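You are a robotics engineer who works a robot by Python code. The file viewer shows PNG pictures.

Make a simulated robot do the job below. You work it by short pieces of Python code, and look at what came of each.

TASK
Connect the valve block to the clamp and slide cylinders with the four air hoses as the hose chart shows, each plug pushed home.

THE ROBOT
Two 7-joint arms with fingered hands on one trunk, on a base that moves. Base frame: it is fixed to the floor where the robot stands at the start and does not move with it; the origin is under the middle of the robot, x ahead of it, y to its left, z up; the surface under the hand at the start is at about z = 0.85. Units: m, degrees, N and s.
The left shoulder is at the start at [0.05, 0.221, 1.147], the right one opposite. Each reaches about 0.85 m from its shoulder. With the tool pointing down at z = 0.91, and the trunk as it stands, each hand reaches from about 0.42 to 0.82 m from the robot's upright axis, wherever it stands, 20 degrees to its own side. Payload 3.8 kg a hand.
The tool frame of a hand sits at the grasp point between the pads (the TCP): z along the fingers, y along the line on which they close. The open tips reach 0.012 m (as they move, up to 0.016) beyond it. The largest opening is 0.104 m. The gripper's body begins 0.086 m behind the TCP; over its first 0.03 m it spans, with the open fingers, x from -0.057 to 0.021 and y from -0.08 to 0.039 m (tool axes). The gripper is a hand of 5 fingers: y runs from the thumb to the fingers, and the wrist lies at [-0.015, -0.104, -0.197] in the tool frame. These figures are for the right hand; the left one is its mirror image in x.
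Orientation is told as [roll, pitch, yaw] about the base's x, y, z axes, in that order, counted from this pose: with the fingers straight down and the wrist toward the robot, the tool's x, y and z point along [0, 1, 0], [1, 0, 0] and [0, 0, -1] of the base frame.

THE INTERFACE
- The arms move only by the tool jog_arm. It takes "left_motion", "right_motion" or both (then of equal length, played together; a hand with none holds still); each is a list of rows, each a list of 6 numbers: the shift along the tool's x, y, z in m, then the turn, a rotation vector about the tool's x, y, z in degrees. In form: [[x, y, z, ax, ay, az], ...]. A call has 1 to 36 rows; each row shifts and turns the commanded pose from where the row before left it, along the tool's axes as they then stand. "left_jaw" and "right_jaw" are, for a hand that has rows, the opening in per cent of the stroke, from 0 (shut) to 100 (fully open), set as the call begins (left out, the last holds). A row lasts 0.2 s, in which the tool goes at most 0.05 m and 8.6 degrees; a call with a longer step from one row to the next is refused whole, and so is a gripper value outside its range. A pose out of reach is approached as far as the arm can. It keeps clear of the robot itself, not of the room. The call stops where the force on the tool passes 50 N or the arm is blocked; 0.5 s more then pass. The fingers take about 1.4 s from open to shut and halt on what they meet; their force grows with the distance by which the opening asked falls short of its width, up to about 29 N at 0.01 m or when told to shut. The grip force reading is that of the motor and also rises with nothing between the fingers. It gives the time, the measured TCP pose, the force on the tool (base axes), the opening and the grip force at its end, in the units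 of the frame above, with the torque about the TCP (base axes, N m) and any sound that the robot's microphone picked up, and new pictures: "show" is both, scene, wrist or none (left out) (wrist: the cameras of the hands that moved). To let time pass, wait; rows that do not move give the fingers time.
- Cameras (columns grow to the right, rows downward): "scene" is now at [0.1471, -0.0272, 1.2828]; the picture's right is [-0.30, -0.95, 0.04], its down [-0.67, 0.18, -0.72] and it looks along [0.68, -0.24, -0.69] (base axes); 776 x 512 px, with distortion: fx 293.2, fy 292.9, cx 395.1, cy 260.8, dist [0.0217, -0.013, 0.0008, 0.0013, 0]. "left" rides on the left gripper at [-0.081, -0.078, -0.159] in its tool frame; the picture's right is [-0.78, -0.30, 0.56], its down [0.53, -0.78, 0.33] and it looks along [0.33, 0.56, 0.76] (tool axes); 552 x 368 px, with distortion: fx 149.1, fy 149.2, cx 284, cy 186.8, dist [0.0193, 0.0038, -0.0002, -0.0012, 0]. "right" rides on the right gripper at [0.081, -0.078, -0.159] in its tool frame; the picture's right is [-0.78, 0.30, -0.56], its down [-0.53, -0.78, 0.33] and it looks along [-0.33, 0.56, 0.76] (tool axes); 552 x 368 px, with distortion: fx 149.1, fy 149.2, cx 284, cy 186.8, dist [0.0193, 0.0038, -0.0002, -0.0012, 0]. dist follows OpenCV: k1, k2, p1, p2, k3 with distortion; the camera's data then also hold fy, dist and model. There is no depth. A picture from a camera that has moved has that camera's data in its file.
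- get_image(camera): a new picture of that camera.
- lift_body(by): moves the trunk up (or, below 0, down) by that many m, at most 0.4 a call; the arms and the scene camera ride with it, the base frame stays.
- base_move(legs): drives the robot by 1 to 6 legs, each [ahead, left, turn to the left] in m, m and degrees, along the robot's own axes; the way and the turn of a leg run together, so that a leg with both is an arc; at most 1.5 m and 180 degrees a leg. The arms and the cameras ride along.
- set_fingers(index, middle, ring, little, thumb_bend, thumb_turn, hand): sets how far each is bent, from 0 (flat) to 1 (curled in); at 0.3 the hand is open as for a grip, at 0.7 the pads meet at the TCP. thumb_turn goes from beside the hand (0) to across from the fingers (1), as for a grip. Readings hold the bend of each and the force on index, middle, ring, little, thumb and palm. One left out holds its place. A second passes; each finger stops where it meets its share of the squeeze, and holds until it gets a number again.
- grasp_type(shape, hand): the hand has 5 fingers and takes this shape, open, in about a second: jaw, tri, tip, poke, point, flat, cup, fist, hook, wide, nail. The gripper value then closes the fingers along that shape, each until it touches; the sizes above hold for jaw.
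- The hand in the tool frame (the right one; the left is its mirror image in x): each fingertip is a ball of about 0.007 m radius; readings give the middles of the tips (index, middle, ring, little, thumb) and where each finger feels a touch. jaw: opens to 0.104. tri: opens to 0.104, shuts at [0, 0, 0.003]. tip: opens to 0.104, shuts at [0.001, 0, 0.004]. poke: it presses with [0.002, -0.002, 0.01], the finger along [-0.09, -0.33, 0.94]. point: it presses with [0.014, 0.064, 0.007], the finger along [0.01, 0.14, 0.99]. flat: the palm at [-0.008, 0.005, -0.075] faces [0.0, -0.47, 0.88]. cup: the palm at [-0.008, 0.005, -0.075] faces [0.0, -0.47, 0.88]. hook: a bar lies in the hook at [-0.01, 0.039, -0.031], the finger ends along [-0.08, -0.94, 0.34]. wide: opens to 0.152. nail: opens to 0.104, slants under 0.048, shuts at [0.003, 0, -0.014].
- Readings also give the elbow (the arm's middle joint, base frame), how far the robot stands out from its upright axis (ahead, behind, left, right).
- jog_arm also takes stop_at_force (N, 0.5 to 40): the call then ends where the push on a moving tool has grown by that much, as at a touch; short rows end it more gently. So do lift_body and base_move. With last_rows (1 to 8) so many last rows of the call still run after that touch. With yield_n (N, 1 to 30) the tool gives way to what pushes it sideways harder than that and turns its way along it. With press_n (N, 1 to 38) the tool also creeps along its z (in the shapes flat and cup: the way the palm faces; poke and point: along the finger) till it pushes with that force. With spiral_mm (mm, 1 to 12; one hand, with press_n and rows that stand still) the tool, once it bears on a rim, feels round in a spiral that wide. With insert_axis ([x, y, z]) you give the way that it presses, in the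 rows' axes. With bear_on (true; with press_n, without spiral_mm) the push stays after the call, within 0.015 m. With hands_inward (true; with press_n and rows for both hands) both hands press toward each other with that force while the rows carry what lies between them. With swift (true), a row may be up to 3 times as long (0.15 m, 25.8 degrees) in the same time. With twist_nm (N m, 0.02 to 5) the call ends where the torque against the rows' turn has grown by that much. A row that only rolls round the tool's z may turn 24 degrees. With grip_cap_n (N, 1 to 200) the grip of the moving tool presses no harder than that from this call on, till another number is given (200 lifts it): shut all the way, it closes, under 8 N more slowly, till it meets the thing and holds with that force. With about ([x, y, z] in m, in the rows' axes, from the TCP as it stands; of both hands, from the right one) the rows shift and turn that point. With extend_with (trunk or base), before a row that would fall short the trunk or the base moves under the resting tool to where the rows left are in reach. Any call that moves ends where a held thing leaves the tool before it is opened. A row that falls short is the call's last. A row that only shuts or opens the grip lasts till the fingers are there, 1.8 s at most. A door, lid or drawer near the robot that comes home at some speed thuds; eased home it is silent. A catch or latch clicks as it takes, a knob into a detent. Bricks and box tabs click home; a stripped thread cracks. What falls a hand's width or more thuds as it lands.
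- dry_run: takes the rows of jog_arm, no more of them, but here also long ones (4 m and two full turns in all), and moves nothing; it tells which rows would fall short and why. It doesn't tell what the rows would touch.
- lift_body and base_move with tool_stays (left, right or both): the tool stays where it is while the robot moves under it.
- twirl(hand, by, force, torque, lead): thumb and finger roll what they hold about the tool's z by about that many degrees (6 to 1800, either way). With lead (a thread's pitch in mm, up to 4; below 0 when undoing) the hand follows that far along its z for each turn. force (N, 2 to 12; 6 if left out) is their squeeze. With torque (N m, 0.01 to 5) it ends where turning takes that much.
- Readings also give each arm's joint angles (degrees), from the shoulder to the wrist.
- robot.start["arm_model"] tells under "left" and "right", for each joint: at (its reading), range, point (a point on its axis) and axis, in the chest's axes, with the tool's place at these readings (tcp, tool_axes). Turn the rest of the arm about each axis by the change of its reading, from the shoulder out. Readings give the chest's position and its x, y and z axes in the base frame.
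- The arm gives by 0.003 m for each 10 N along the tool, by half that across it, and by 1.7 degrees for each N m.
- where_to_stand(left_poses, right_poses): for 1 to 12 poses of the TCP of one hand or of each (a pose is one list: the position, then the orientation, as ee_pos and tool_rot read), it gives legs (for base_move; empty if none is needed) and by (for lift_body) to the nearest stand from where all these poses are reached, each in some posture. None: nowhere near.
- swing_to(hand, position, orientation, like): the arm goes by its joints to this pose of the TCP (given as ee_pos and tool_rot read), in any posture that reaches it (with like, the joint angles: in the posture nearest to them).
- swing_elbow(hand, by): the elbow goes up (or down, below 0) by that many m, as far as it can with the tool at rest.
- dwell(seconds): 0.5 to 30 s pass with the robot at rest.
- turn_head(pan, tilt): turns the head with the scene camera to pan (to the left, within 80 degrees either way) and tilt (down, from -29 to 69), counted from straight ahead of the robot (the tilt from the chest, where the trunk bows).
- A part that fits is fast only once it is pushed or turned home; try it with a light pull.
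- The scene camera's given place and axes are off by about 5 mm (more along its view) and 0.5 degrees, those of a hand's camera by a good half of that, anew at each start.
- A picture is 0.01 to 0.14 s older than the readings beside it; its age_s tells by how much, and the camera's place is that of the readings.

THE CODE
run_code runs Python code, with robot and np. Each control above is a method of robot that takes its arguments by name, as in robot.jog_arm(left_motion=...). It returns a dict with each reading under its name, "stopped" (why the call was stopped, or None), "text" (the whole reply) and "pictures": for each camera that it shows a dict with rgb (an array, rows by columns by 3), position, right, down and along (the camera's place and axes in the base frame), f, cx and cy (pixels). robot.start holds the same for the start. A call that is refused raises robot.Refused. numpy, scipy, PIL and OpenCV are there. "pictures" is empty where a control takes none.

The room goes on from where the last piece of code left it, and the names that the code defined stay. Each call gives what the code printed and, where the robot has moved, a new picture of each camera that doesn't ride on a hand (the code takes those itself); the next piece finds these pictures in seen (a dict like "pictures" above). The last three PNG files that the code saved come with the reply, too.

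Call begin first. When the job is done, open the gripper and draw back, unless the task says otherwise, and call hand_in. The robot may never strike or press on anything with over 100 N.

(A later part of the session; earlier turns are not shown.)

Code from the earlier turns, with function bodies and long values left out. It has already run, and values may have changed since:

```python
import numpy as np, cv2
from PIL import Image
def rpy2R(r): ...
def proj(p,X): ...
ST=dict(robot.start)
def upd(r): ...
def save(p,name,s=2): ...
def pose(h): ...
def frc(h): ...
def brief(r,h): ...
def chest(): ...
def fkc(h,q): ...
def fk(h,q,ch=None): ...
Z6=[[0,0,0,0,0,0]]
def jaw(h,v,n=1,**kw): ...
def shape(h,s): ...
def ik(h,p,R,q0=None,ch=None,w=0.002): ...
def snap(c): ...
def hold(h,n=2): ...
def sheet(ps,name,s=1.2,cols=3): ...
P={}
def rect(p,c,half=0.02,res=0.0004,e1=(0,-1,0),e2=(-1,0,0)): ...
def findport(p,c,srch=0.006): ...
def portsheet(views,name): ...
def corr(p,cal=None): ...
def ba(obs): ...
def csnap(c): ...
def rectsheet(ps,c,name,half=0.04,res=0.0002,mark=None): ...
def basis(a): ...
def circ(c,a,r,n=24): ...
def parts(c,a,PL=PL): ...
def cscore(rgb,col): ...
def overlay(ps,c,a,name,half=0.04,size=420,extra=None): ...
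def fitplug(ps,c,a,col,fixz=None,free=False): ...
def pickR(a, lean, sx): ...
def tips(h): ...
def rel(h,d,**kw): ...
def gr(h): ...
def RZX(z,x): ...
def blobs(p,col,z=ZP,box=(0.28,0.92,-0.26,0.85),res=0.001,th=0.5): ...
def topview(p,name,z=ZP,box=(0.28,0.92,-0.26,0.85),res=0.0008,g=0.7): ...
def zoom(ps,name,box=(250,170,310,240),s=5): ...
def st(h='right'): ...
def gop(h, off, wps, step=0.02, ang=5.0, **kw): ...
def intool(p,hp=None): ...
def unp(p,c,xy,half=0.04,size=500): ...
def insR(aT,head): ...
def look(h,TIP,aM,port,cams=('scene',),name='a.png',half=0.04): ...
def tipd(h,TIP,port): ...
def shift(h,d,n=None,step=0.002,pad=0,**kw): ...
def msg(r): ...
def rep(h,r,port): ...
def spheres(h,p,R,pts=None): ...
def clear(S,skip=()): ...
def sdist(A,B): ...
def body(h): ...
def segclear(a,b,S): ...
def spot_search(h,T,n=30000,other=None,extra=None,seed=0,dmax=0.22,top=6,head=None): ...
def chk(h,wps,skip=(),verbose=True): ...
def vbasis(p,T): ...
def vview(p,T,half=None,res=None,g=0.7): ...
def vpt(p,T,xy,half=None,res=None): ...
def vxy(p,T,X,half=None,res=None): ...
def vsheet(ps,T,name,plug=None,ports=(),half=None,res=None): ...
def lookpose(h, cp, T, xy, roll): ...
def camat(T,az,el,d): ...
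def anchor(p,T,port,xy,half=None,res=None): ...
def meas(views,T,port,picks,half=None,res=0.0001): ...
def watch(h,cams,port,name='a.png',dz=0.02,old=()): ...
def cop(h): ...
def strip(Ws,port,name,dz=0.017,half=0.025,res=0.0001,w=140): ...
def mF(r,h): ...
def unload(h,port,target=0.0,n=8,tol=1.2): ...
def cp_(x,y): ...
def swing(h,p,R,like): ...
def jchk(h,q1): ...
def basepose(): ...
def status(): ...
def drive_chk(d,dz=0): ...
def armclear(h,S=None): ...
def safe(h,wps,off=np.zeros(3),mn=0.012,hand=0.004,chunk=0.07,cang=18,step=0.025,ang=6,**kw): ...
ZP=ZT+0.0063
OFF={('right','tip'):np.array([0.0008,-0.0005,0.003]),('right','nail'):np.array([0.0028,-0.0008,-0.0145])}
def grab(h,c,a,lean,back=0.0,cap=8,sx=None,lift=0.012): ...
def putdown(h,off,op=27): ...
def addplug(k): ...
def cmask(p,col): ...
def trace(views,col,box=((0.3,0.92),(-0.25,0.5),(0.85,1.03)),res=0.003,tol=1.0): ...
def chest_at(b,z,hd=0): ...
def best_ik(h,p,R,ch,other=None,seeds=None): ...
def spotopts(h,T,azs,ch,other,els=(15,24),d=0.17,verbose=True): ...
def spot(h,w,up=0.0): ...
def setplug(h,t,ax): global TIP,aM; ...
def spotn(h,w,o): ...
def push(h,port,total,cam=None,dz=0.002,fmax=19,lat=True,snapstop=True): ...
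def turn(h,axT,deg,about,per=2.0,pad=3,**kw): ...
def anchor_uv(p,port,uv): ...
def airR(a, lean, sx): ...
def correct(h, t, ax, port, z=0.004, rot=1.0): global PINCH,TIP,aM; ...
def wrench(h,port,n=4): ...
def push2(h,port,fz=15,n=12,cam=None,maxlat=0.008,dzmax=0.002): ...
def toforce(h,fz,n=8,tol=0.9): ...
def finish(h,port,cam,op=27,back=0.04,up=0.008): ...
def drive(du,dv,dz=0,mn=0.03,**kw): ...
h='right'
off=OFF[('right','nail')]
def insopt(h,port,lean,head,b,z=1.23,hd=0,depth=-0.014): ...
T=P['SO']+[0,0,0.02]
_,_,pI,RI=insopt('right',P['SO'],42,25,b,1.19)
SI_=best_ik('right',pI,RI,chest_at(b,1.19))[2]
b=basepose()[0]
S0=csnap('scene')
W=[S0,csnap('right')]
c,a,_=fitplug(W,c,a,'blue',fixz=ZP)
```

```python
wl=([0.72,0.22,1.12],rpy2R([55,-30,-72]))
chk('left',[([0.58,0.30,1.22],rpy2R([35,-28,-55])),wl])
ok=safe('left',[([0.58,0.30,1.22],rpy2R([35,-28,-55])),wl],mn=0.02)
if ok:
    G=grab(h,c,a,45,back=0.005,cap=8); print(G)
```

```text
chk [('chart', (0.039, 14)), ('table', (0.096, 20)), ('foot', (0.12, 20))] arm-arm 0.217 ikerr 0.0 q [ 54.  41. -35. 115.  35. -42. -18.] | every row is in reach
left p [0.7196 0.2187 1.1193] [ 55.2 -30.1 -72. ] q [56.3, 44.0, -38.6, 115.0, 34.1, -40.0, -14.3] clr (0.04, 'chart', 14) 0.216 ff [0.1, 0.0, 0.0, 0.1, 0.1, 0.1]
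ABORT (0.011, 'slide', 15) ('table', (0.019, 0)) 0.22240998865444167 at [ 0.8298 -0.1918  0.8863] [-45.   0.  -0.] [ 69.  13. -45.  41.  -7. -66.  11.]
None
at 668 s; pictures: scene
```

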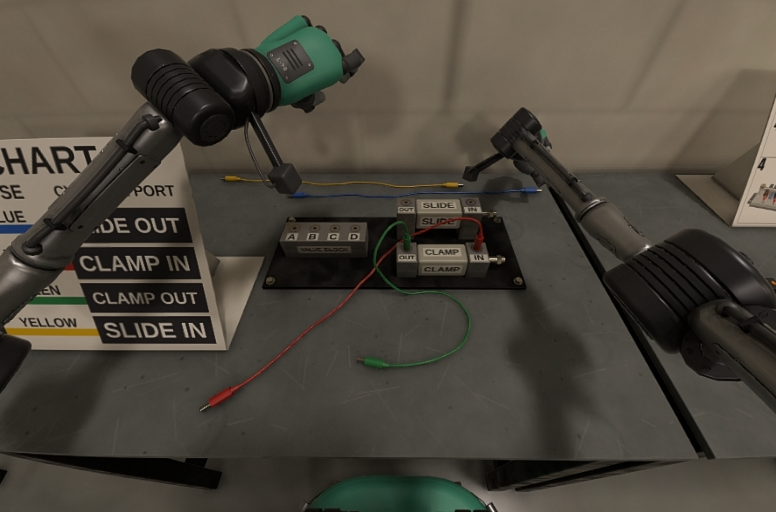

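```python
safe.__defaults__=(np.zeros(3),0.009,0.004,0.07,18,0.025,6)
G=grab(h,c,a,45,back=0.005,cap=8); print(G)
safe.__defaults__=(np.zeros(3),0.012,0.004,0.07,18,0.025,6)
```

```text
right p [ 0.8297 -0.1905  0.8866] [-45.1   0.1  -0. ] q [69.4, 13.5, -44.7, 41.7, -6.6, -65.8, 11.0] clr (0.011, 'slide', 15) 0.221 ff [0.0, 0.1, 0.0, 0.0, 0.1, 0.0]
err [-0.8  0.4 -8.8]
touch z [0.8579 0.858 ] True [0.5, 0.1, 0.1, 0.0, 1.1, 0.0]
674.4 None 0.0086 7.9 [10.0, 0.0, 0.0, 0.1, 7.4, 0.0] [[0.0017, 0.0058, -0.0095], None, None, None, [0.0006, -0.0075, -0.0108]]
675.6 None 0.0075 3.4 [3.4, 0.0, 0.0, 0.1, 3.1, 0.1] [[0.0033, 0.0052, -0.0124], None, None, None, [0.0037, -0.0086, -0.0125]]
(array([[ 0.0004,  1.    , -0.0004],
       [ 0.7071, -0.0005, -0.7071],
       [-0.7071,  0.    , -0.7071]]), array([ 0.0028, -0.0008, -0.0145]), array([-0.7071, -0.    ,  0.7071]))
at 676 s; pictures: scene, g.png
```

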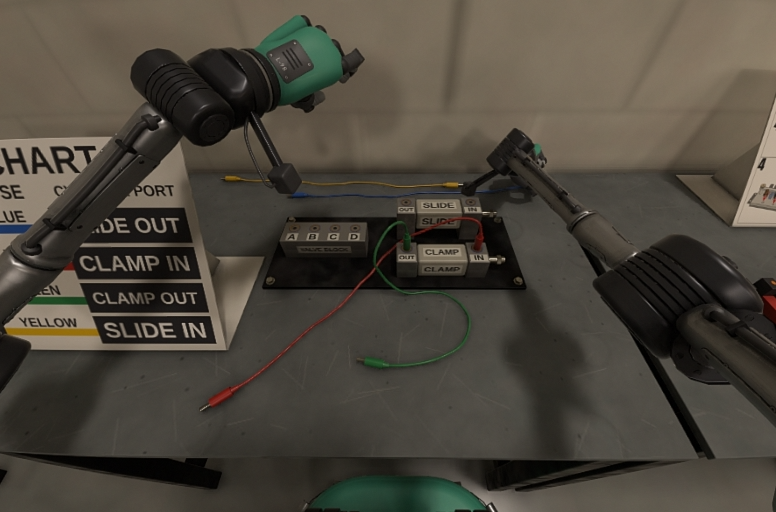

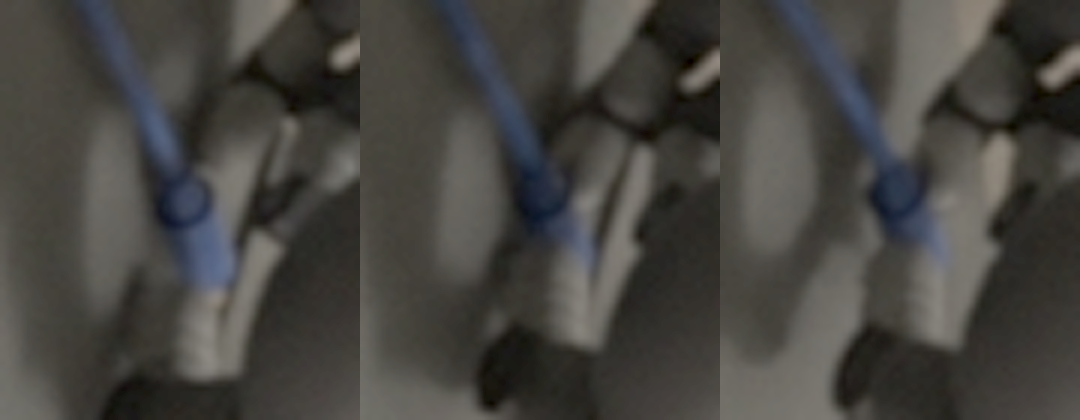

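```python
r=hold(h,2); st(h)
if ST['right_grasp_force']<6:
    jaw(h,0,2,grip_cap_n=8); st(h)
zoom([csnap(h)],'g.png',s=8)
```

```text
676.1 None 0.0075 3.5 [3.4, 0.0, 0.0, 0.0, 3.2, 0.1] [[0.0038, 0.0054, -0.0127], None, None, None, [0.0041, -0.0079, -0.0134]]
676.6 None 0.0075 3.7 [3.3, 0.0, 0.0, 0.1, 3.1, 0.0] [[0.0041, 0.0049, -0.0136], None, None, None, [0.0048, -0.0082, -0.0127]]
at 677 s; pictures: scene, g.png
```

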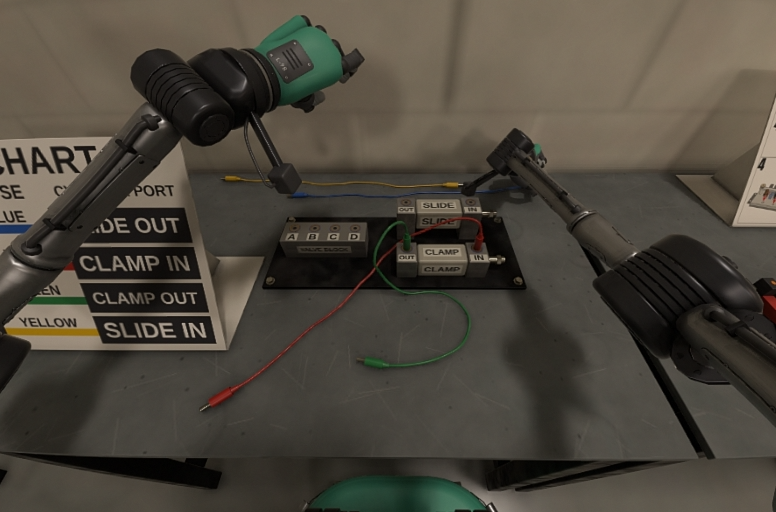

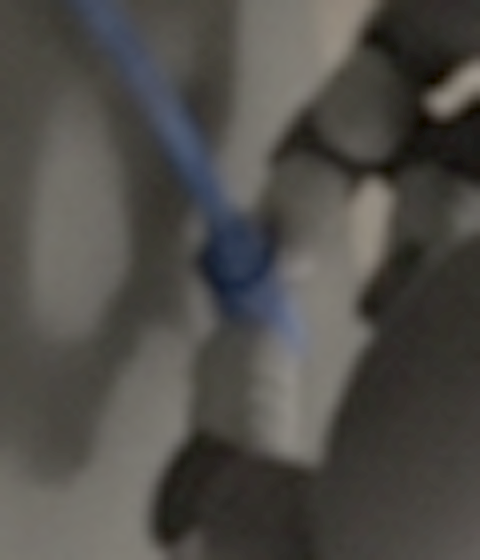

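```python
r=jaw(h,0,2,grip_cap_n=10); st(h); print(msg(r)); Z0=csnap(h)
r=hold(h,2); st(h)
zoom([Z0,csnap(h)],'g.png',s=8)
```

```text
677.4 None 0.0074 4.0 [4.0, 0.0, 0.0, 0.0, 3.7, 0.0] [[0.002, 0.0045, -0.013], None, None, None, [0.0025, -0.0077, -0.012]]

677.9 None 0.0074 4.1 [4.1, 0.0, 0.1, 0.0, 3.7, 0.0] [[0.0021, 0.0048, -0.0106], None, None, None, [0.003, -0.0075, -0.0128]]
at 678 s; pictures: scene, g.png
```

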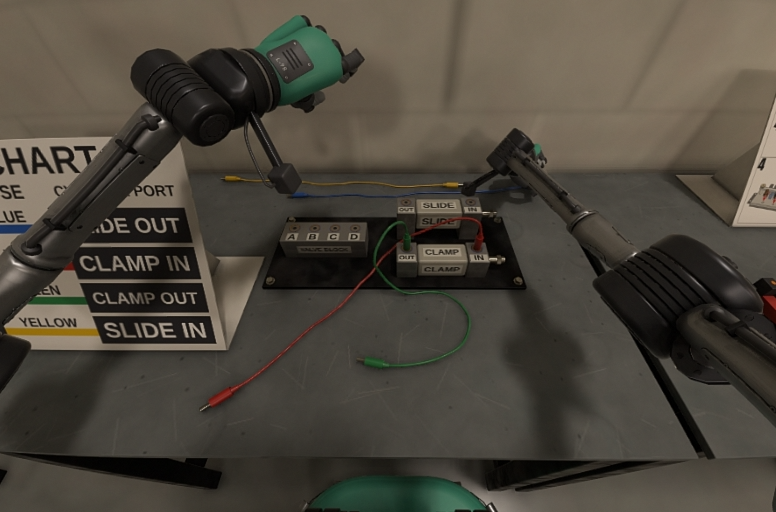

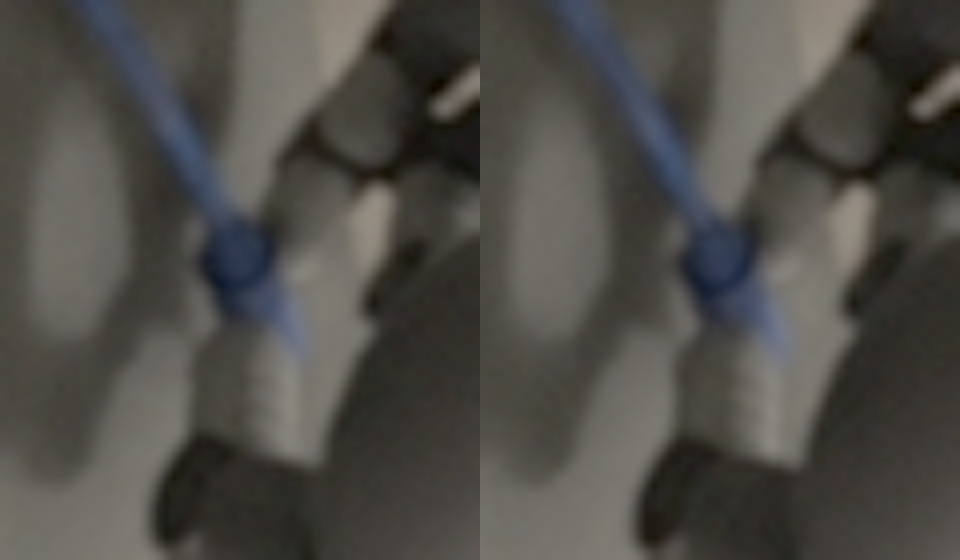

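```python
r=shift(h,[0,0,-0.014],step=0.002,stop_at_force=1.5); shift(h,[0,0,0.001],pad=1)
jaw(h,26); shift(h,[0,0,0.025],step=0.008); hold(h)
W=[csnap('right')]
c2,a2,_=fitplug(W,c,a,'blue',fixz=ZP); print(c2,a2)
overlay(W,c2,a2,'o.png'); print(tips(h))
```

```text
[ 0.83   -0.1973  0.8563] [ 0.0081 -1.      0.    ]
[[ 0.851  -0.1957  0.8861]
 [ 0.8262 -0.1788  0.9172]
 [ 0.8234 -0.1847  0.9355]
 [ 0.8211 -0.1884  0.9457]
 [ 0.8079 -0.1947  0.8857]]
at 684 s; pictures: scene, o.png
```

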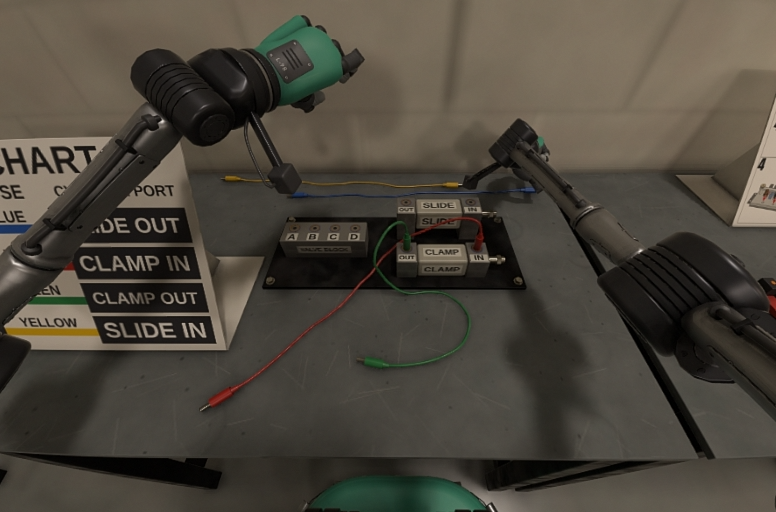

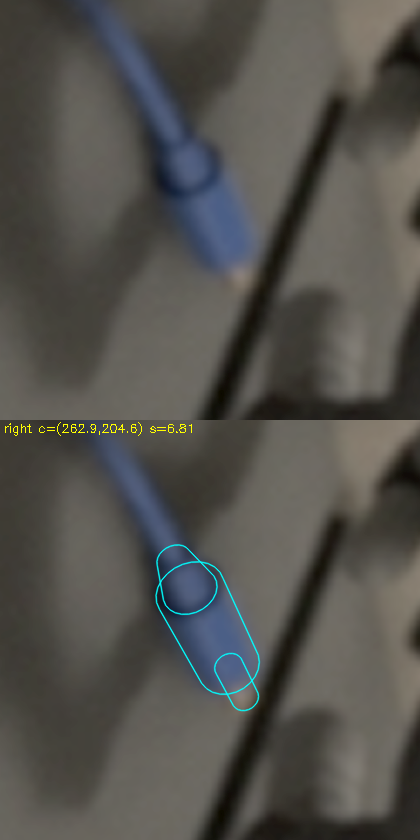

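```python
def grab2(h,c,a,lean,back=0.005,cap=8,sx=None,lift=0.010,cap0=5,pn=3,mn=0.009):
    sx=sx or (-1 if h=='right' else 1); off=OFF[(h,ST[h+'_shape'])]; Rg=pickR(a,lean,sx); g=np.array(c)-np.array(a)*back
    if not safe(h,[(g+[0,0,0.025],Rg)],off,mn=mn): return None
    gop(h,off,[(g+[0,0,0.010],Rg)],step=0.007,quiet=True,stop_at_force=4); hold(h)
    p,R=pose(h); e=g-(p+R@off); print('err',np.round(e*1000,1))
    if np.linalg.norm(e[:2])>0.0012: shift(h,[e[0]*0.7,e[1]*0.7,0],pad=1)
    r=shift(h,[0,0,-0.014],step=0.002,stop_at_force=2.0); print('touch z',tips(h)[[0,4],2],r['stopped'] is not None,r[h+'_finger forces'])
    p,R=pose(h); dn=[float(v) for v in R.T@np.array([0,0,-1.])]
    if max(tips(h)[[0,4],2])>ZP+0.0055: print('too high'); return None
    r=upd(robot.jog_arm(**{h+'_motion':Z6*4},press_n=pn,insert_axis=dn)); st(h); print(tips(h)[[0,4],2],frc(h)); W0=csnap(h)
    r=upd(robot.jog_arm(**{h+'_motion':Z6*8,h+'_jaw':0},grip_cap_n=cap0,press_n=pn,insert_axis=dn)); st(h); print(tips(h)[[0,4],2],frc(h)); W1=csnap(h)
    r=shift(h,[0,0,0.003],step=0.001,pad=1); st(h)
    r=shift(h,[0,0,lift-0.003],step=0.004,pad=1); st(h); W2=csnap(h)
    if cap!=cap0: jaw(h,0,3,grip_cap_n=cap); st(h)
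    zoom([W0,W1,W2,csnap(h)],'g.png',box=(250,170,310,240) if h=='right' else (258,170,318,240),s=6)
    return Rg,off,Rg.T@np.array(a)
G=grab2(h,c2,a2,43,back=0.005)
```

```text
right p [ 0.8319 -0.1915  0.8787] [-42.8  -0.1   0.5] q [68.8, 13.6, -42.8, 41.7, -5.6, -64.4, 10.3] clr (0.012, 'slide', 15) 0.23 ff [0.1, 0.0, 0.0, 0.0, 0.0, 0.0]
err [  0.7  -1.1 -11.9]
touch z [0.8588 0.861 ] True [0.7, 0.0, 0.0, 0.0, 0.0, 0.0]
689.5 None 0.0276 0.0 [1.3, 0.0, 0.0, 0.0, 1.8, 0.1] [[0.0067, 0.0172, -0.0066], None, None, None, [0.0072, -0.016, -0.0078]]
[0.8575 0.8596] [ 0.1012 -0.1725  2.6   ]
691.5 None 0.0091 4.6 [6.7, 0.0, 0.0, 0.1, 4.5, 0.0] [[0.0049, 0.0071, -0.01], None, None, None, [0.0014, -0.0076, -0.0107]]
[0.8579 0.8583] [ 0.3749 -0.2438  5.    ]
692.7 None 0.0091 2.6 [2.6, 0.0, 0.0, 0.0, 2.8, 0.0] [[0.004, 0.0042, -0.0127], None, None, None, [0.0017, -0.0073, -0.013]]
693.5 None 0.0091 3.6 [2.6, 0.1, 0.0, 0.0, 2.7, 0.1] [[0.0039, 0.0053, -0.0137], None, None, None, [0.0019, -0.0072, -0.0131]]
694.1 None 0.0091 2.9 [2.6, 0.0, 0.0, 0.1, 2.7, 0.0] [[0.0039, 0.0055, -0.0132], None, None, None, [0.0022, -0.0064, -0.0128]]
at 694 s; pictures: scene, g.png
```

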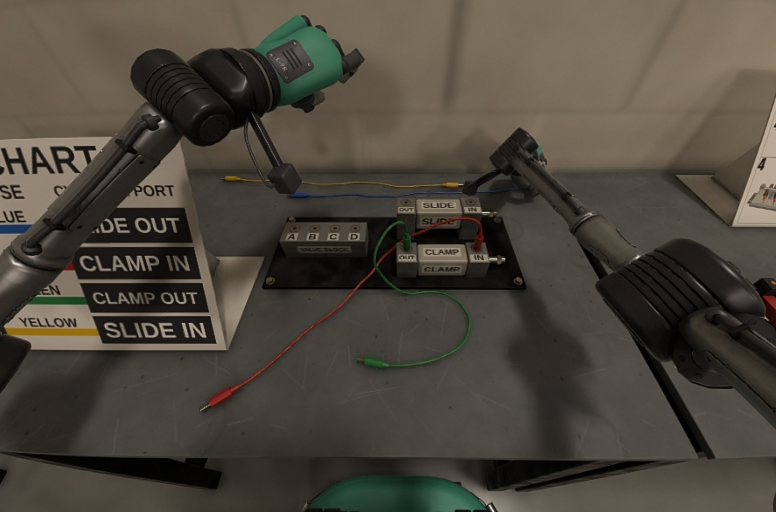

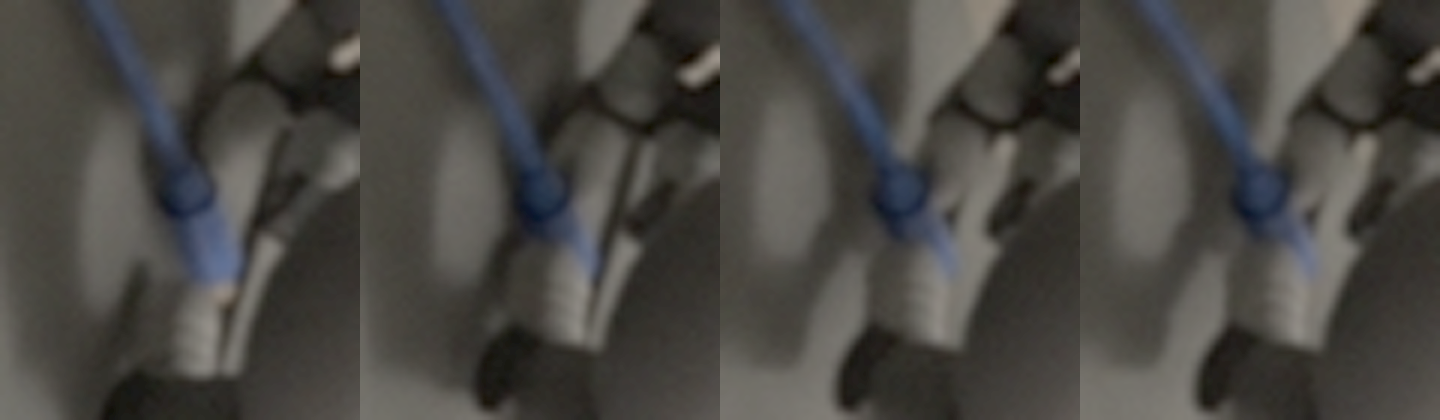

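```python
r=jaw(h,0,3,grip_cap_n=12); st(h); print(r['text'][-600:])
r=jaw(h,3,3,grip_cap_n=12); st(h)
zoom([csnap(h)],'g.png',s=8)
```

```text
694.8 None 0.008 5.5 [4.4, 0.0, 0.0, 0.0, 4.5, 0.1] [[0.0013, 0.0051, -0.011], None, None, None, [0.0017, -0.0085, -0.0123]]
, -0.064], [-0.0373, -0.0057, -0.0695], [0.0016, -0.0138, -0.015]]
right_touch: [[0.0013, 0.0051, -0.011], -, -, -, [0.0017, -0.0085, -0.0123]]
right_joint angles: [67.9, 13.3, -43.0, 40.7, -6.7, -63.2, 11.4]
right_elbow: [0.274, -0.3271, 1.0351]
right joints allow a turn about the tool's z of: [30.0, -30.0]
trunk travel left (down, up): [-0.235, 0.221]
robot x, y, heading: [0.1456, 0.0621, -30.8]
stands out: [0.792, 0.375, 0.49, 0.343]
chest position: [0.1526, 0.0576, 1.1632]
chest axes: [[0.8511, -0.5088, -0.1296], [0.5132, 0.8583, 0.0], [0.1112, -0.0665, 0.9916]]
head pan, tilt: [0.1, 41.9]
695.6 None 0.0079 5.7 [4.3, 0.0, 0.0, 0.0, 4.4, 0.0] [[0.0029, 0.0049, -0.0127], None, None, None, [0.002, -0.0077, -0.0132]]
at 696 s; pictures: scene, g.png
```

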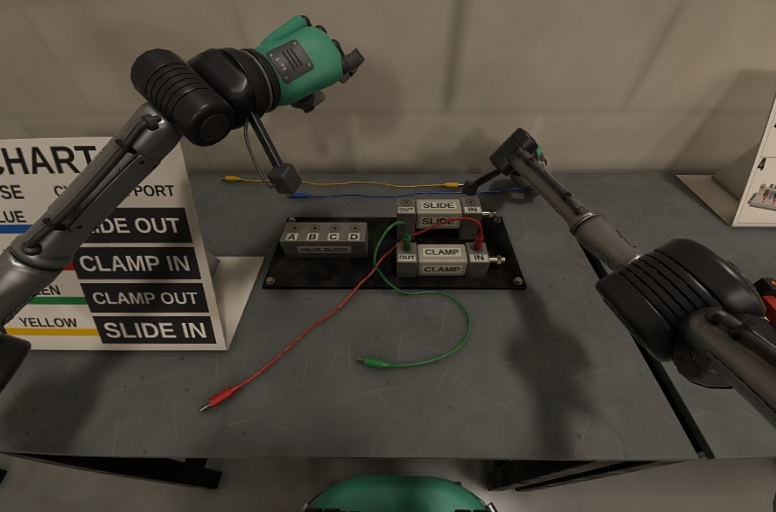

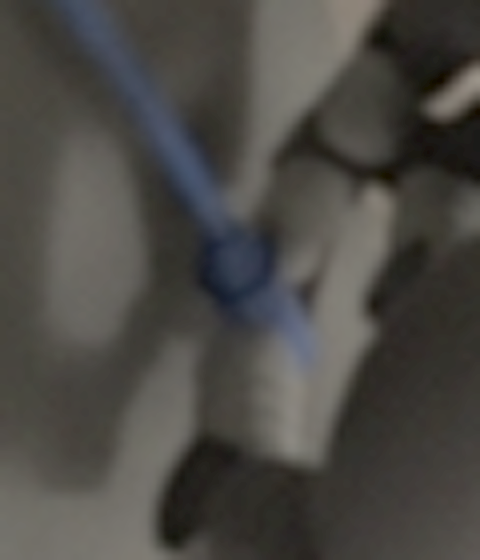

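```python
def repick(h,c,a,col,lean,**kw):
    r=shift(h,[0,0,-0.014],step=0.002,stop_at_force=1.5); shift(h,[0,0,0.001],pad=1)
    jaw(h,26); shift(h,[0,0,0.025],step=0.008); hold(h)
    W=[csnap(h)]; c2,a2,_=fitplug(W,c,a,col,fixz=ZP); print(c2,a2); overlay(W,c2,a2,'o.png')
    return grab2(h,c2,a2,lean,**kw),c2,a2
G,c2,a2=repick(h,c2,a2,'blue',36,back=0.004,cap=8,cap0=8,mn=0.006)
```

```text
[ 0.8297 -0.1985  0.8563] [ 0.023  -0.9997  0.    ]
right p [ 0.8299 -0.1951  0.8801] [-35.8   0.    1.2] q [67.4, 15.8, -38.0, 45.0, -0.2, -63.8, 7.2] clr (0.017, 'slide', 15) 0.245 ff [0.1, 0.0, 0.0, 0.0, 0.0, 0.1]
err [  0.3   0.1 -10.6]
touch z [0.858  0.8591] True [0.1, 0.0, 0.0, 0.1, 0.0, 0.0]
707.0 None 0.028 0.0 [1.8, 0.0, 0.1, 0.1, 1.8, 0.0] [[0.0065, 0.0175, -0.0072], None, None, None, [0.0064, -0.015, -0.008]]
[0.8576 0.8587] [-1.3743 -0.2266  3.8   ]
709.1 None 0.0084 7.7 [8.0, 0.0, 0.0, 0.0, 8.4, 0.1] [[0.0026, 0.0054, -0.0096], None, None, None, [0.002, -0.0085, -0.0098]]
[0.8574 0.8584] [0.1276 0.7705 3.8   ]
710.2 None 0.008 3.7 [3.8, 0.0, 0.0, 0.1, 3.4, 0.0] [[0.0037, 0.0051, -0.0124], None, None, None, [0.0023, -0.0079, -0.0131]]
710.9 None 0.008 3.5 [3.5, 0.0, 0.0, 0.1, 3.4, 0.0] [[0.0032, 0.0055, -0.0118], None, None, None, [0.0027, -0.0086, -0.0129]]
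at 711 s; pictures: scene, o.png, g.png
```

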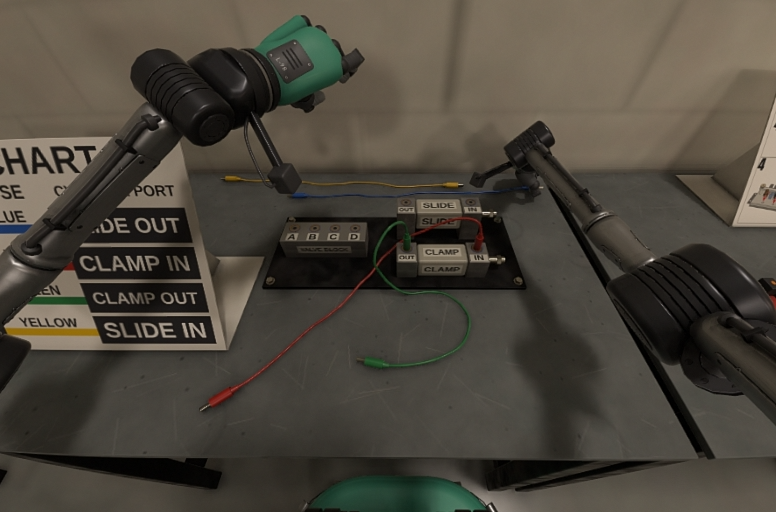

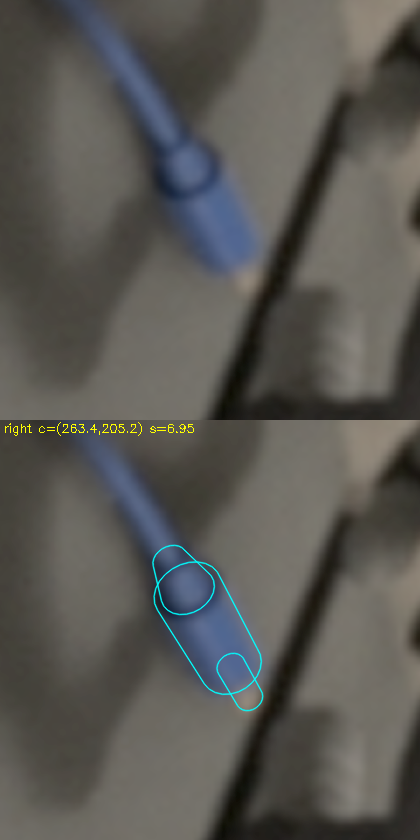

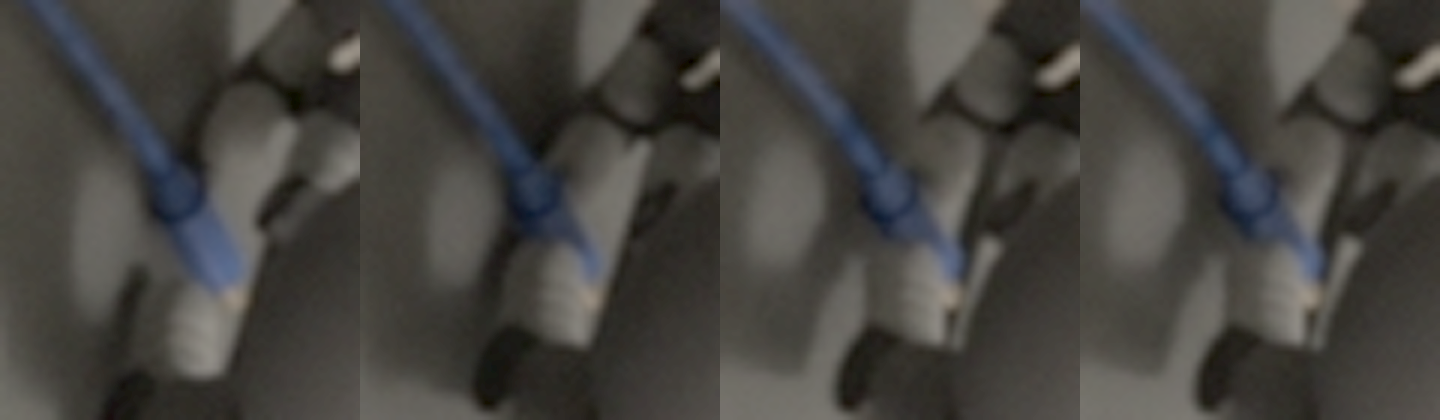

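```python
Ws=[csnap(h)]
for cap in (12,16,20):
    r=jaw(h,0,3,grip_cap_n=cap); st(h); Ws.append(csnap(h))
    if ST['right_grasp_force']>7.5 or ST['right_opening']<0.005: break
print(np.array(ST['right_fingertips'])[[0,4]])
zoom(Ws,'g.png',s=6)
```

```text
711.6 None 0.0082 5.7 [5.3, 0.1, 0.1, 0.0, 5.1, 0.0] [[0.0019, 0.0049, -0.0123], None, None, None, [0.003, -0.0073, -0.0122]]
712.3 None 0.0075 7.2 [6.2, 0.1, 0.0, 0.1, 6.1, 0.0] [[0.002, 0.0043, -0.0101], None, None, None, [0.0031, -0.008, -0.0124]]
713.0 None 0.0066 8.3 [8.1, 0.0, 0.0, 0.1, 8.0, 0.0] [[0.0011, 0.0043, -0.0099], None, None, None, [0.0013, -0.0082, -0.0091]]
[[ 0.0035  0.0096 -0.0131]
 [ 0.0029 -0.0136 -0.0141]]
at 713 s; pictures: scene, g.png
```

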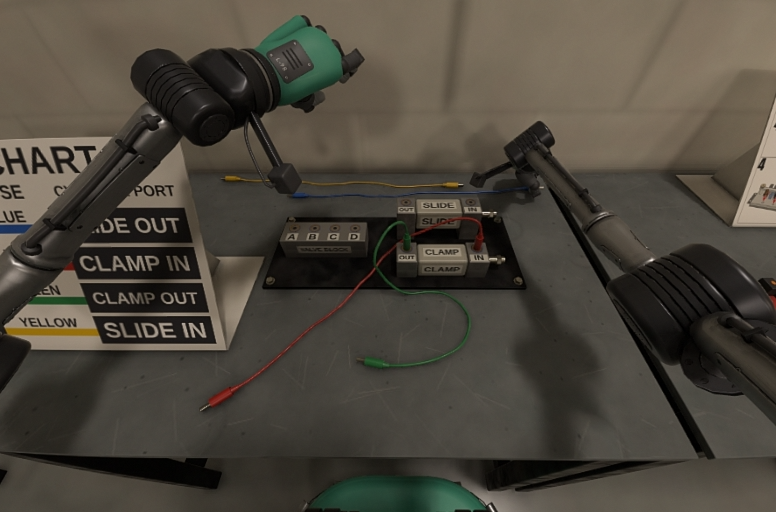

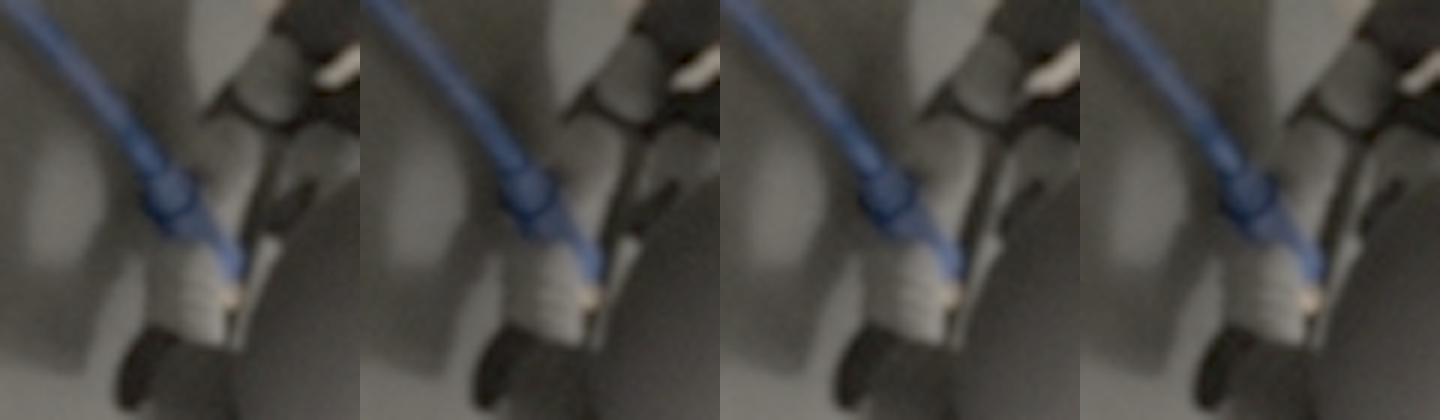

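```python
def leanview(h,leans,back=0.004,name='l.png',p=None):
    p=p or csnap(h); pp,R=pose(h); sx=-1 if h=='right' else 1; ims=[]
    o=OFF[(h,'nail')]+[0.0017*(-sx),0,0.003]; uv=proj(p,pp+R@o)[0]; s=9; size=420; M=np.array([[s,0,size/2-s*uv[0]],[0,s,size/2-s*uv[1]]])
    for l in leans:
        a_=np.array([sx*np.cos(np.radians(l)),0,np.sin(np.radians(l))])
        im=cv2.warpAffine(p['rgb'],M,(size,size),flags=cv2.INTER_CUBIC); im=(255*(im/255.)**0.7).astype(np.uint8)
        for X in parts(pp+R@(o+a_*back),R@a_):
            q=proj(p,X)*s+M[:,2]; cv2.polylines(im,[cv2.convexHull((q*16).astype(np.int32))],True,(0,255,255),1,cv2.LINE_AA,4)
        cv2.putText(im,str(l),(3,14),0,0.5,(255,255,0),1); ims.append(im)
    Image.fromarray(np.hstack(ims)).save(name)
leanview(h,(24,30,36,42))
```

```text
at 713 s; pictures: l.png
```

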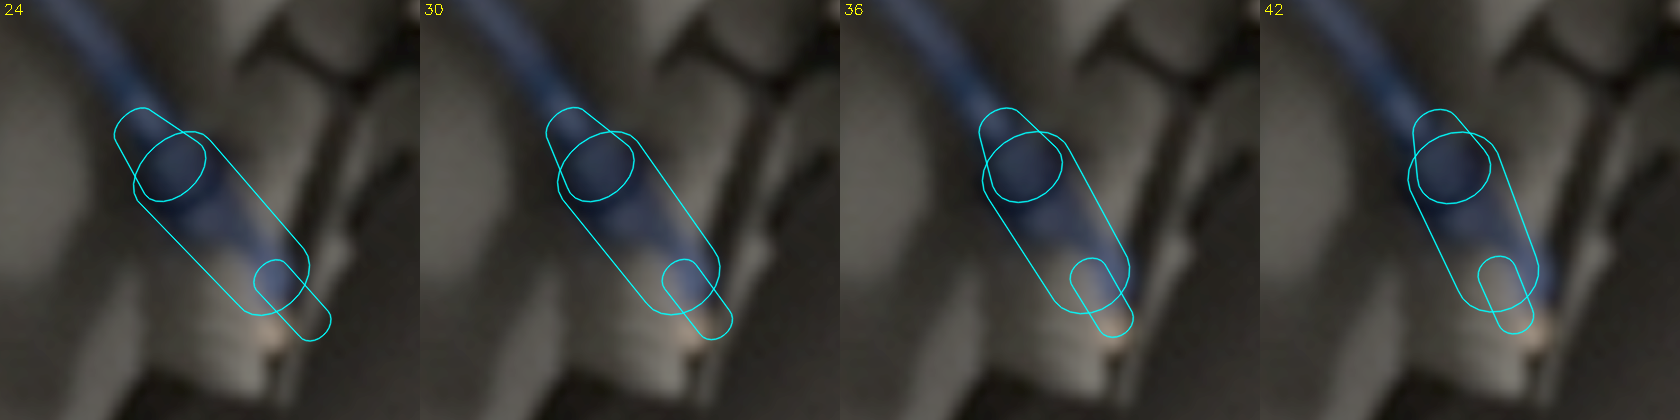

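```python
b=basepose()[0]
for head in (10,17,25,35):
    for lean in (27,33):
        r=insopt('right',P['SO'],lean,head,b,1.20,depth=-0.004); print(head,lean,r[0],r[1])
```

```text
10 27 (0.001, 'plugCO', [38, 1, -51, 86, -41, -90, 146]) [('slide', (0.002, 6)), ('plugCO', (0.019, 7))]
10 33 (0.009, 'plugCO', [40, 0, -50, 86, -37, -94, 141]) [('slide', (0.007, 6)), ('plugCO', (0.02, 7))]
17 27 (0.002, 'plugCO', [36, 5, -51, 92, -38, -85, 143]) [('slide', (-0.0, 6)), ('plugCO', (0.02, 9))]
17 33 (0.012, 'plugCO', [38, 4, -50, 91, -33, -89, 137]) [('slide', (0.004, 6)), ('plugCO', (0.027, 6))]
25 27 (0.003, 'plugCO', [35, 10, -50, 97, -33, -77, 139]) [('slide', (-0.004, 6)), ('plugCO', (0.018, 9))]
25 33 (0.012, 'plugCO', [37, 9, -49, 96, -28, -82, 133]) [('slide', (0.001, 6)), ('plugCO', (0.025, 9))]
35 27 (0.007, 'plugCO', [34, 16, -49, 101, -25, -68, 134]) [('slide', (-0.008, 6)), ('plugCO', (0.018, 9))]
35 33 (0.016, 'plugCO', [37, 15, -49, 101, -20, -74, 128]) [('slide', (-0.002, 6)), ('plugCO', (0.025, 9))]
at 713 s; pictures: none, as the robot has not moved
```

```python
l=np.radians(33); aM=np.array([-np.cos(l),0,np.sin(l)]); PINCH=off+[0.0017,0,0.003]; TIP=PINCH+aM*0.032; tgt=P['SO']; T=tgt+[0,0,0.02]
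wps=[([0.825,-0.19,0.93],None),([0.79,-0.11,1.02],airR(np.array([0,-0.707,-0.707]),34,-1)),([0.73,0.0,1.03],insR(aM,70)),([0.70,0.07,1.01],insR(aM,35)),(tgt+[0,0,0.047],insR(aM,20))]
shift(h,[0,0,0.02],step=0.01)
upd(robot.lift_body(by=0.035)); st(h)
ok=safe(h,wps[1:],PINCH,chunk=0.1,cang=25,step=0.03,ang=7); st(h); status()
print(tipd(h,TIP,tgt))
leanview(h,(24,30,36))
```

```text
715.0 None 0.0066 8.5 [8.1, 0.0, 0.1, 0.0, 7.8, 0.0] [[0.0003, 0.0034, -0.0106], None, None, None, [0.0017, -0.0076, -0.0107]]
  elbow up (0.015, 'table', 20)
  elbow up (0.021, 'table', 20)
right p [0.6932 0.1059 0.9746] [ 57.2  -0.1 -70.2] q [39.2, 5.5, -49.8, 94.8, -30.7, -88.4, 133.8] clr (0.029, 'plugCO', 12) 0.042 ff [8.5, 0.0, 0.1, 0.0, 8.7, 0.1]
726.6 None 0.0059 9.1 [8.5, 0.0, 0.1, 0.0, 8.7, 0.1] [[0.0009, 0.0033, -0.0087], None, None, None, [0.0013, -0.0079, -0.0107]]
base (array([0.0942, 0.1272]), -0.40000000000000213) chest [0.0916 0.128  1.1991] [-0.27, 0.186]
left [0.7204 0.2209 1.154 ] [ 55. -30. -72.] [54.2, 42.4, -38.3, 112.5, 34.8, -39.4, -16.5] [('chart', (0.063, 14)), ('table', (0.143, 20)), ('foot', (0.164, 20))]
right [0.7003 0.1075 0.9646] [ 57.  -0. -70.] [39.2, 5.5, -49.8, 94.8, -30.7, -88.4, 133.8] [('slide', (0.017, 7)), ('plugCO', (0.029, 12)), ('table', (0.043, 20))]
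arm-arm 0.042
[ 0.1 -0.  13.7]
at 727 s; pictures: scene, l.png
```

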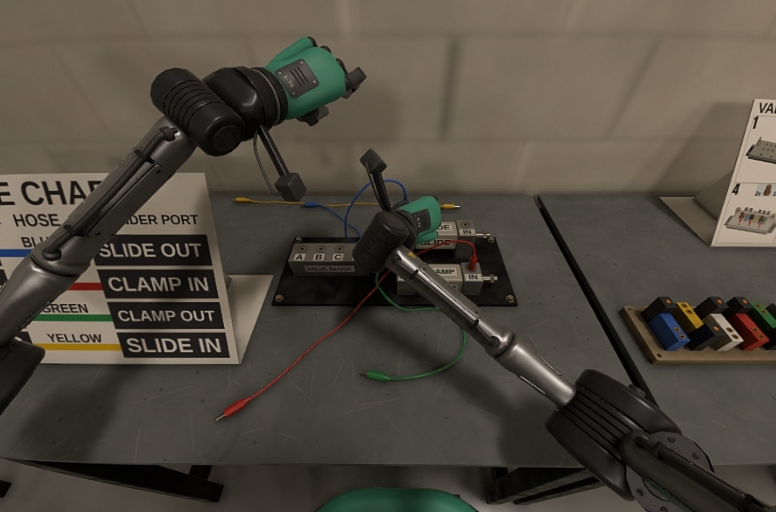

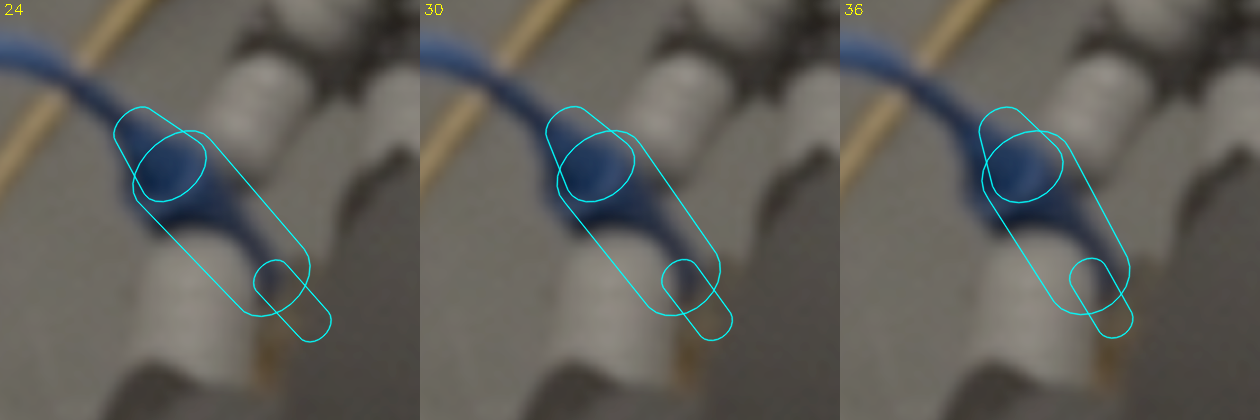

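```python
jaw(h,0,1,grip_cap_n=16); st(h)
SP=spotopts('left',T,(90,105,120,130,140),chest(),body('right'))
```

```text
727.4 None 0.0067 7.2 [7.7, 0.1, 0.0, 0.0, 7.8, 0.0] [[0.0002, 0.0038, -0.0099], None, None, None, [0.0013, -0.0079, -0.0098]]
 az 90 clr 0.029 el 24 (0.5, -0.6) 0 [0.8221 0.1153 1.0134] [  54.  -16. -113.] [  71.   -6.    7.   31.   61.  -72. -132.] (0.029, 'chart', 18)
 az 105 clr 0.016 el 24 (0.5, -0.6) 0 [0.8152 0.1483 1.0134] [ 54. -16. -98.] [  53.   -1.   -6.   62.   61.  -60. -109.] (0.016, 'chart', 18)
 az 120 clr 0.015 el 24 (0.9, -0.15) -20 [0.7851 0.1484 1.0449] [ 52. -41. -94.] [  43.   -3.    1.   74.   74.  -56. -102.] (0.015, 'chart', 19)
 az 130 clr 0.03 el 24 (0.5, -0.6) 0 [0.7859 0.1959 1.0134] [ 54. -16. -73.] [ 39.   7. -17.  90.  33. -47. -68.] (0.03, 'chart', 19)
 az 140 clr 0.027 el 15 (0.9, -0.5) 0 [0.7525 0.2093 1.0533] [ 68. -38. -74.] [ 28.  18. -22. 102.  20. -17. -43.] (0.027, 'table', 20)
at 727 s; pictures: scene
```

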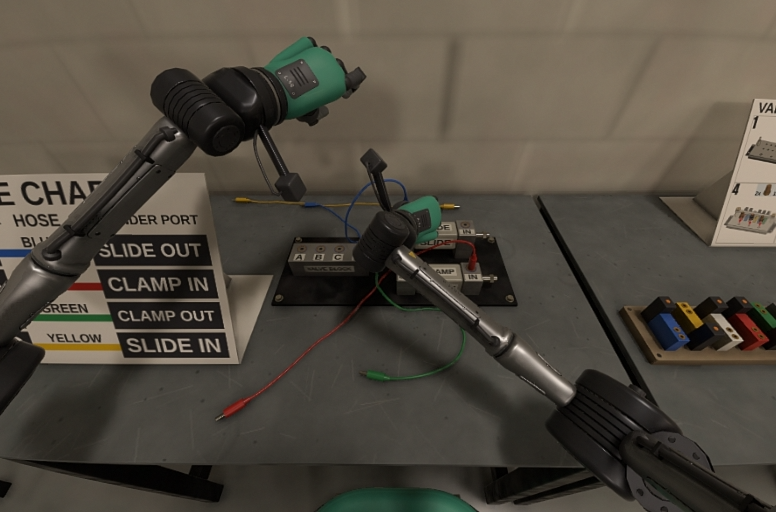

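```python
w1=lookpose('left',camat(T,136,17,0.17),T,(0.9,-0.5),0)
chk('left',[w1])
for az in (90,97):
  for el in (18,26):
    for xy,roll in [((0.9,-0.5),0),((0.7,-0.6),10),((0.9,-0.5),15)]:
        w2=lookpose('left',camat(T,az,el,0.17),T,xy,roll); print(az,el,xy,roll,w2[0],end=' '); chk('left',[w1,w2])
```

```text
chk [('chart', (0.011, 19)), ('table', (0.066, 20)), ('valve', (0.073, 15))] arm-arm 0.013 ikerr 0.0 q [ 38.  29. -35.  99.  13. -14. -20.] | every row is in reach
90 18 (0.9, -0.5) 0 [0.8105 0.1214 1.0542] chk [('chart', (-0.033, 19)), ('valve', (0.064, 15)), ('table', (0.066, 20))] arm-arm 0.013 ikerr 0.0001 q [ 84.  10. -90.  20.   8.  67.  27.] | every row is in reach
90 18 (0.7, -0.6) 10 [0.8075 0.1182 1.0519] chk [('chart', (-0.037, 19)), ('valve', (0.06, 15)), ('table', (0.066, 20))] arm-arm 0.013 ikerr 0.0 q [ 86.  18. -93.  38.   6.  55.  19.] | every row is in reach
90 18 (0.9, -0.5) 15 [0.7818 0.113  1.08  ] chk [('chart', (-0.032, 18)), ('valve', (0.059, 15)), ('table', (0.066, 20))] arm-arm 0.013 ikerr 0.0 q [ 83.  19. -85.  38.   4.  64.  14.] | every row is in reach
90 26 (0.9, -0.5) 0 [0.8105 0.1066 1.0554] chk [('chart', (-0.037, 19)), ('table', (0.066, 20)), ('valve', (0.071, 15))] arm-arm 0.013 ikerr 0.0 q [ 89.  12. -99.  28.   9.  60.  29.] | every row is in reach
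90 26 (0.7, -0.6) 10 [0.8075 0.1037 1.0526] chk [('chart', (-0.031, 19)), ('table', (0.066, 20)), ('valve', (0.068, 15))] arm-arm 0.013 ikerr 0.0 q [  93.   17. -104.   41.    9.   51.   21.] | every row is in reach
90 26 (0.9, -0.5) 15 [0.7818 0.0947 1.0797] chk [('chart', (-0.034, 19)), ('table', (0.066, 20)), ('valve', (0.067, 15))] arm-arm 0.013 ikerr 0.0 q [ 88.  18. -94.  41.   5.  59.  17.] | every row is in reach
97 18 (0.9, -0.5) 0 [0.8077 0.1356 1.0542] chk [('chart', (-0.032, 18)), ('valve', (0.064, 15)), ('table', (0.066, 20))] arm-arm 0.013 ikerr 0.0 q [ 83.  24. -89.  46.  11.  48.  22.] | every row is in reach
97 18 (0.7, -0.6) 10 [0.8051 0.132  1.0519] chk [('chart', (-0.031, 19)), ('valve', (0.061, 15)), ('table', (0.066, 20))] arm-arm 0.013 ikerr 0.0 q [ 86.  27. -93.  54.   9.  41.  15.] | every row is in reach
97 18 (0.9, -0.5) 15 [0.7803 0.1237 1.08  ] chk [('chart', (-0.028, 19)), ('valve', (0.059, 15)), ('table', (0.066, 20))] arm-arm 0.013 ikerr 0.0 q [ 80.  27. -83.  54.   5.  50.  11.] | every row is in reach
97 26 (0.9, -0.5) 0 [0.8096 0.1209 1.0554] chk [('chart', (-0.031, 19)), ('table', (0.066, 20)), ('valve', (0.072, 15))] arm-arm 0.013 ikerr 0.0 q [  90.   23. -100.   48.   13.   44.   25.] | every row is in reach
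97 26 (0.7, -0.6) 10 [0.8069 0.1177 1.0526] chk [('chart', (-0.026, 19)), ('table', (0.066, 20)), ('valve', (0.069, 15))] arm-arm 0.013 ikerr 0.0 q [  94.   24. -105.   55.   12.   37.   18.] | every row is in reach
97 26 (0.9, -0.5) 15 [0.7825 0.1056 1.0797] chk [('chart', (-0.028, 19)), ('table', (0.066, 20)), ('valve', (0.069, 15))] arm-arm 0.013 ikerr 0.0 q [ 88.  26. -93.  55.   6.  46.  15.] | every row is in reach
at 727 s; pictures: scene
```

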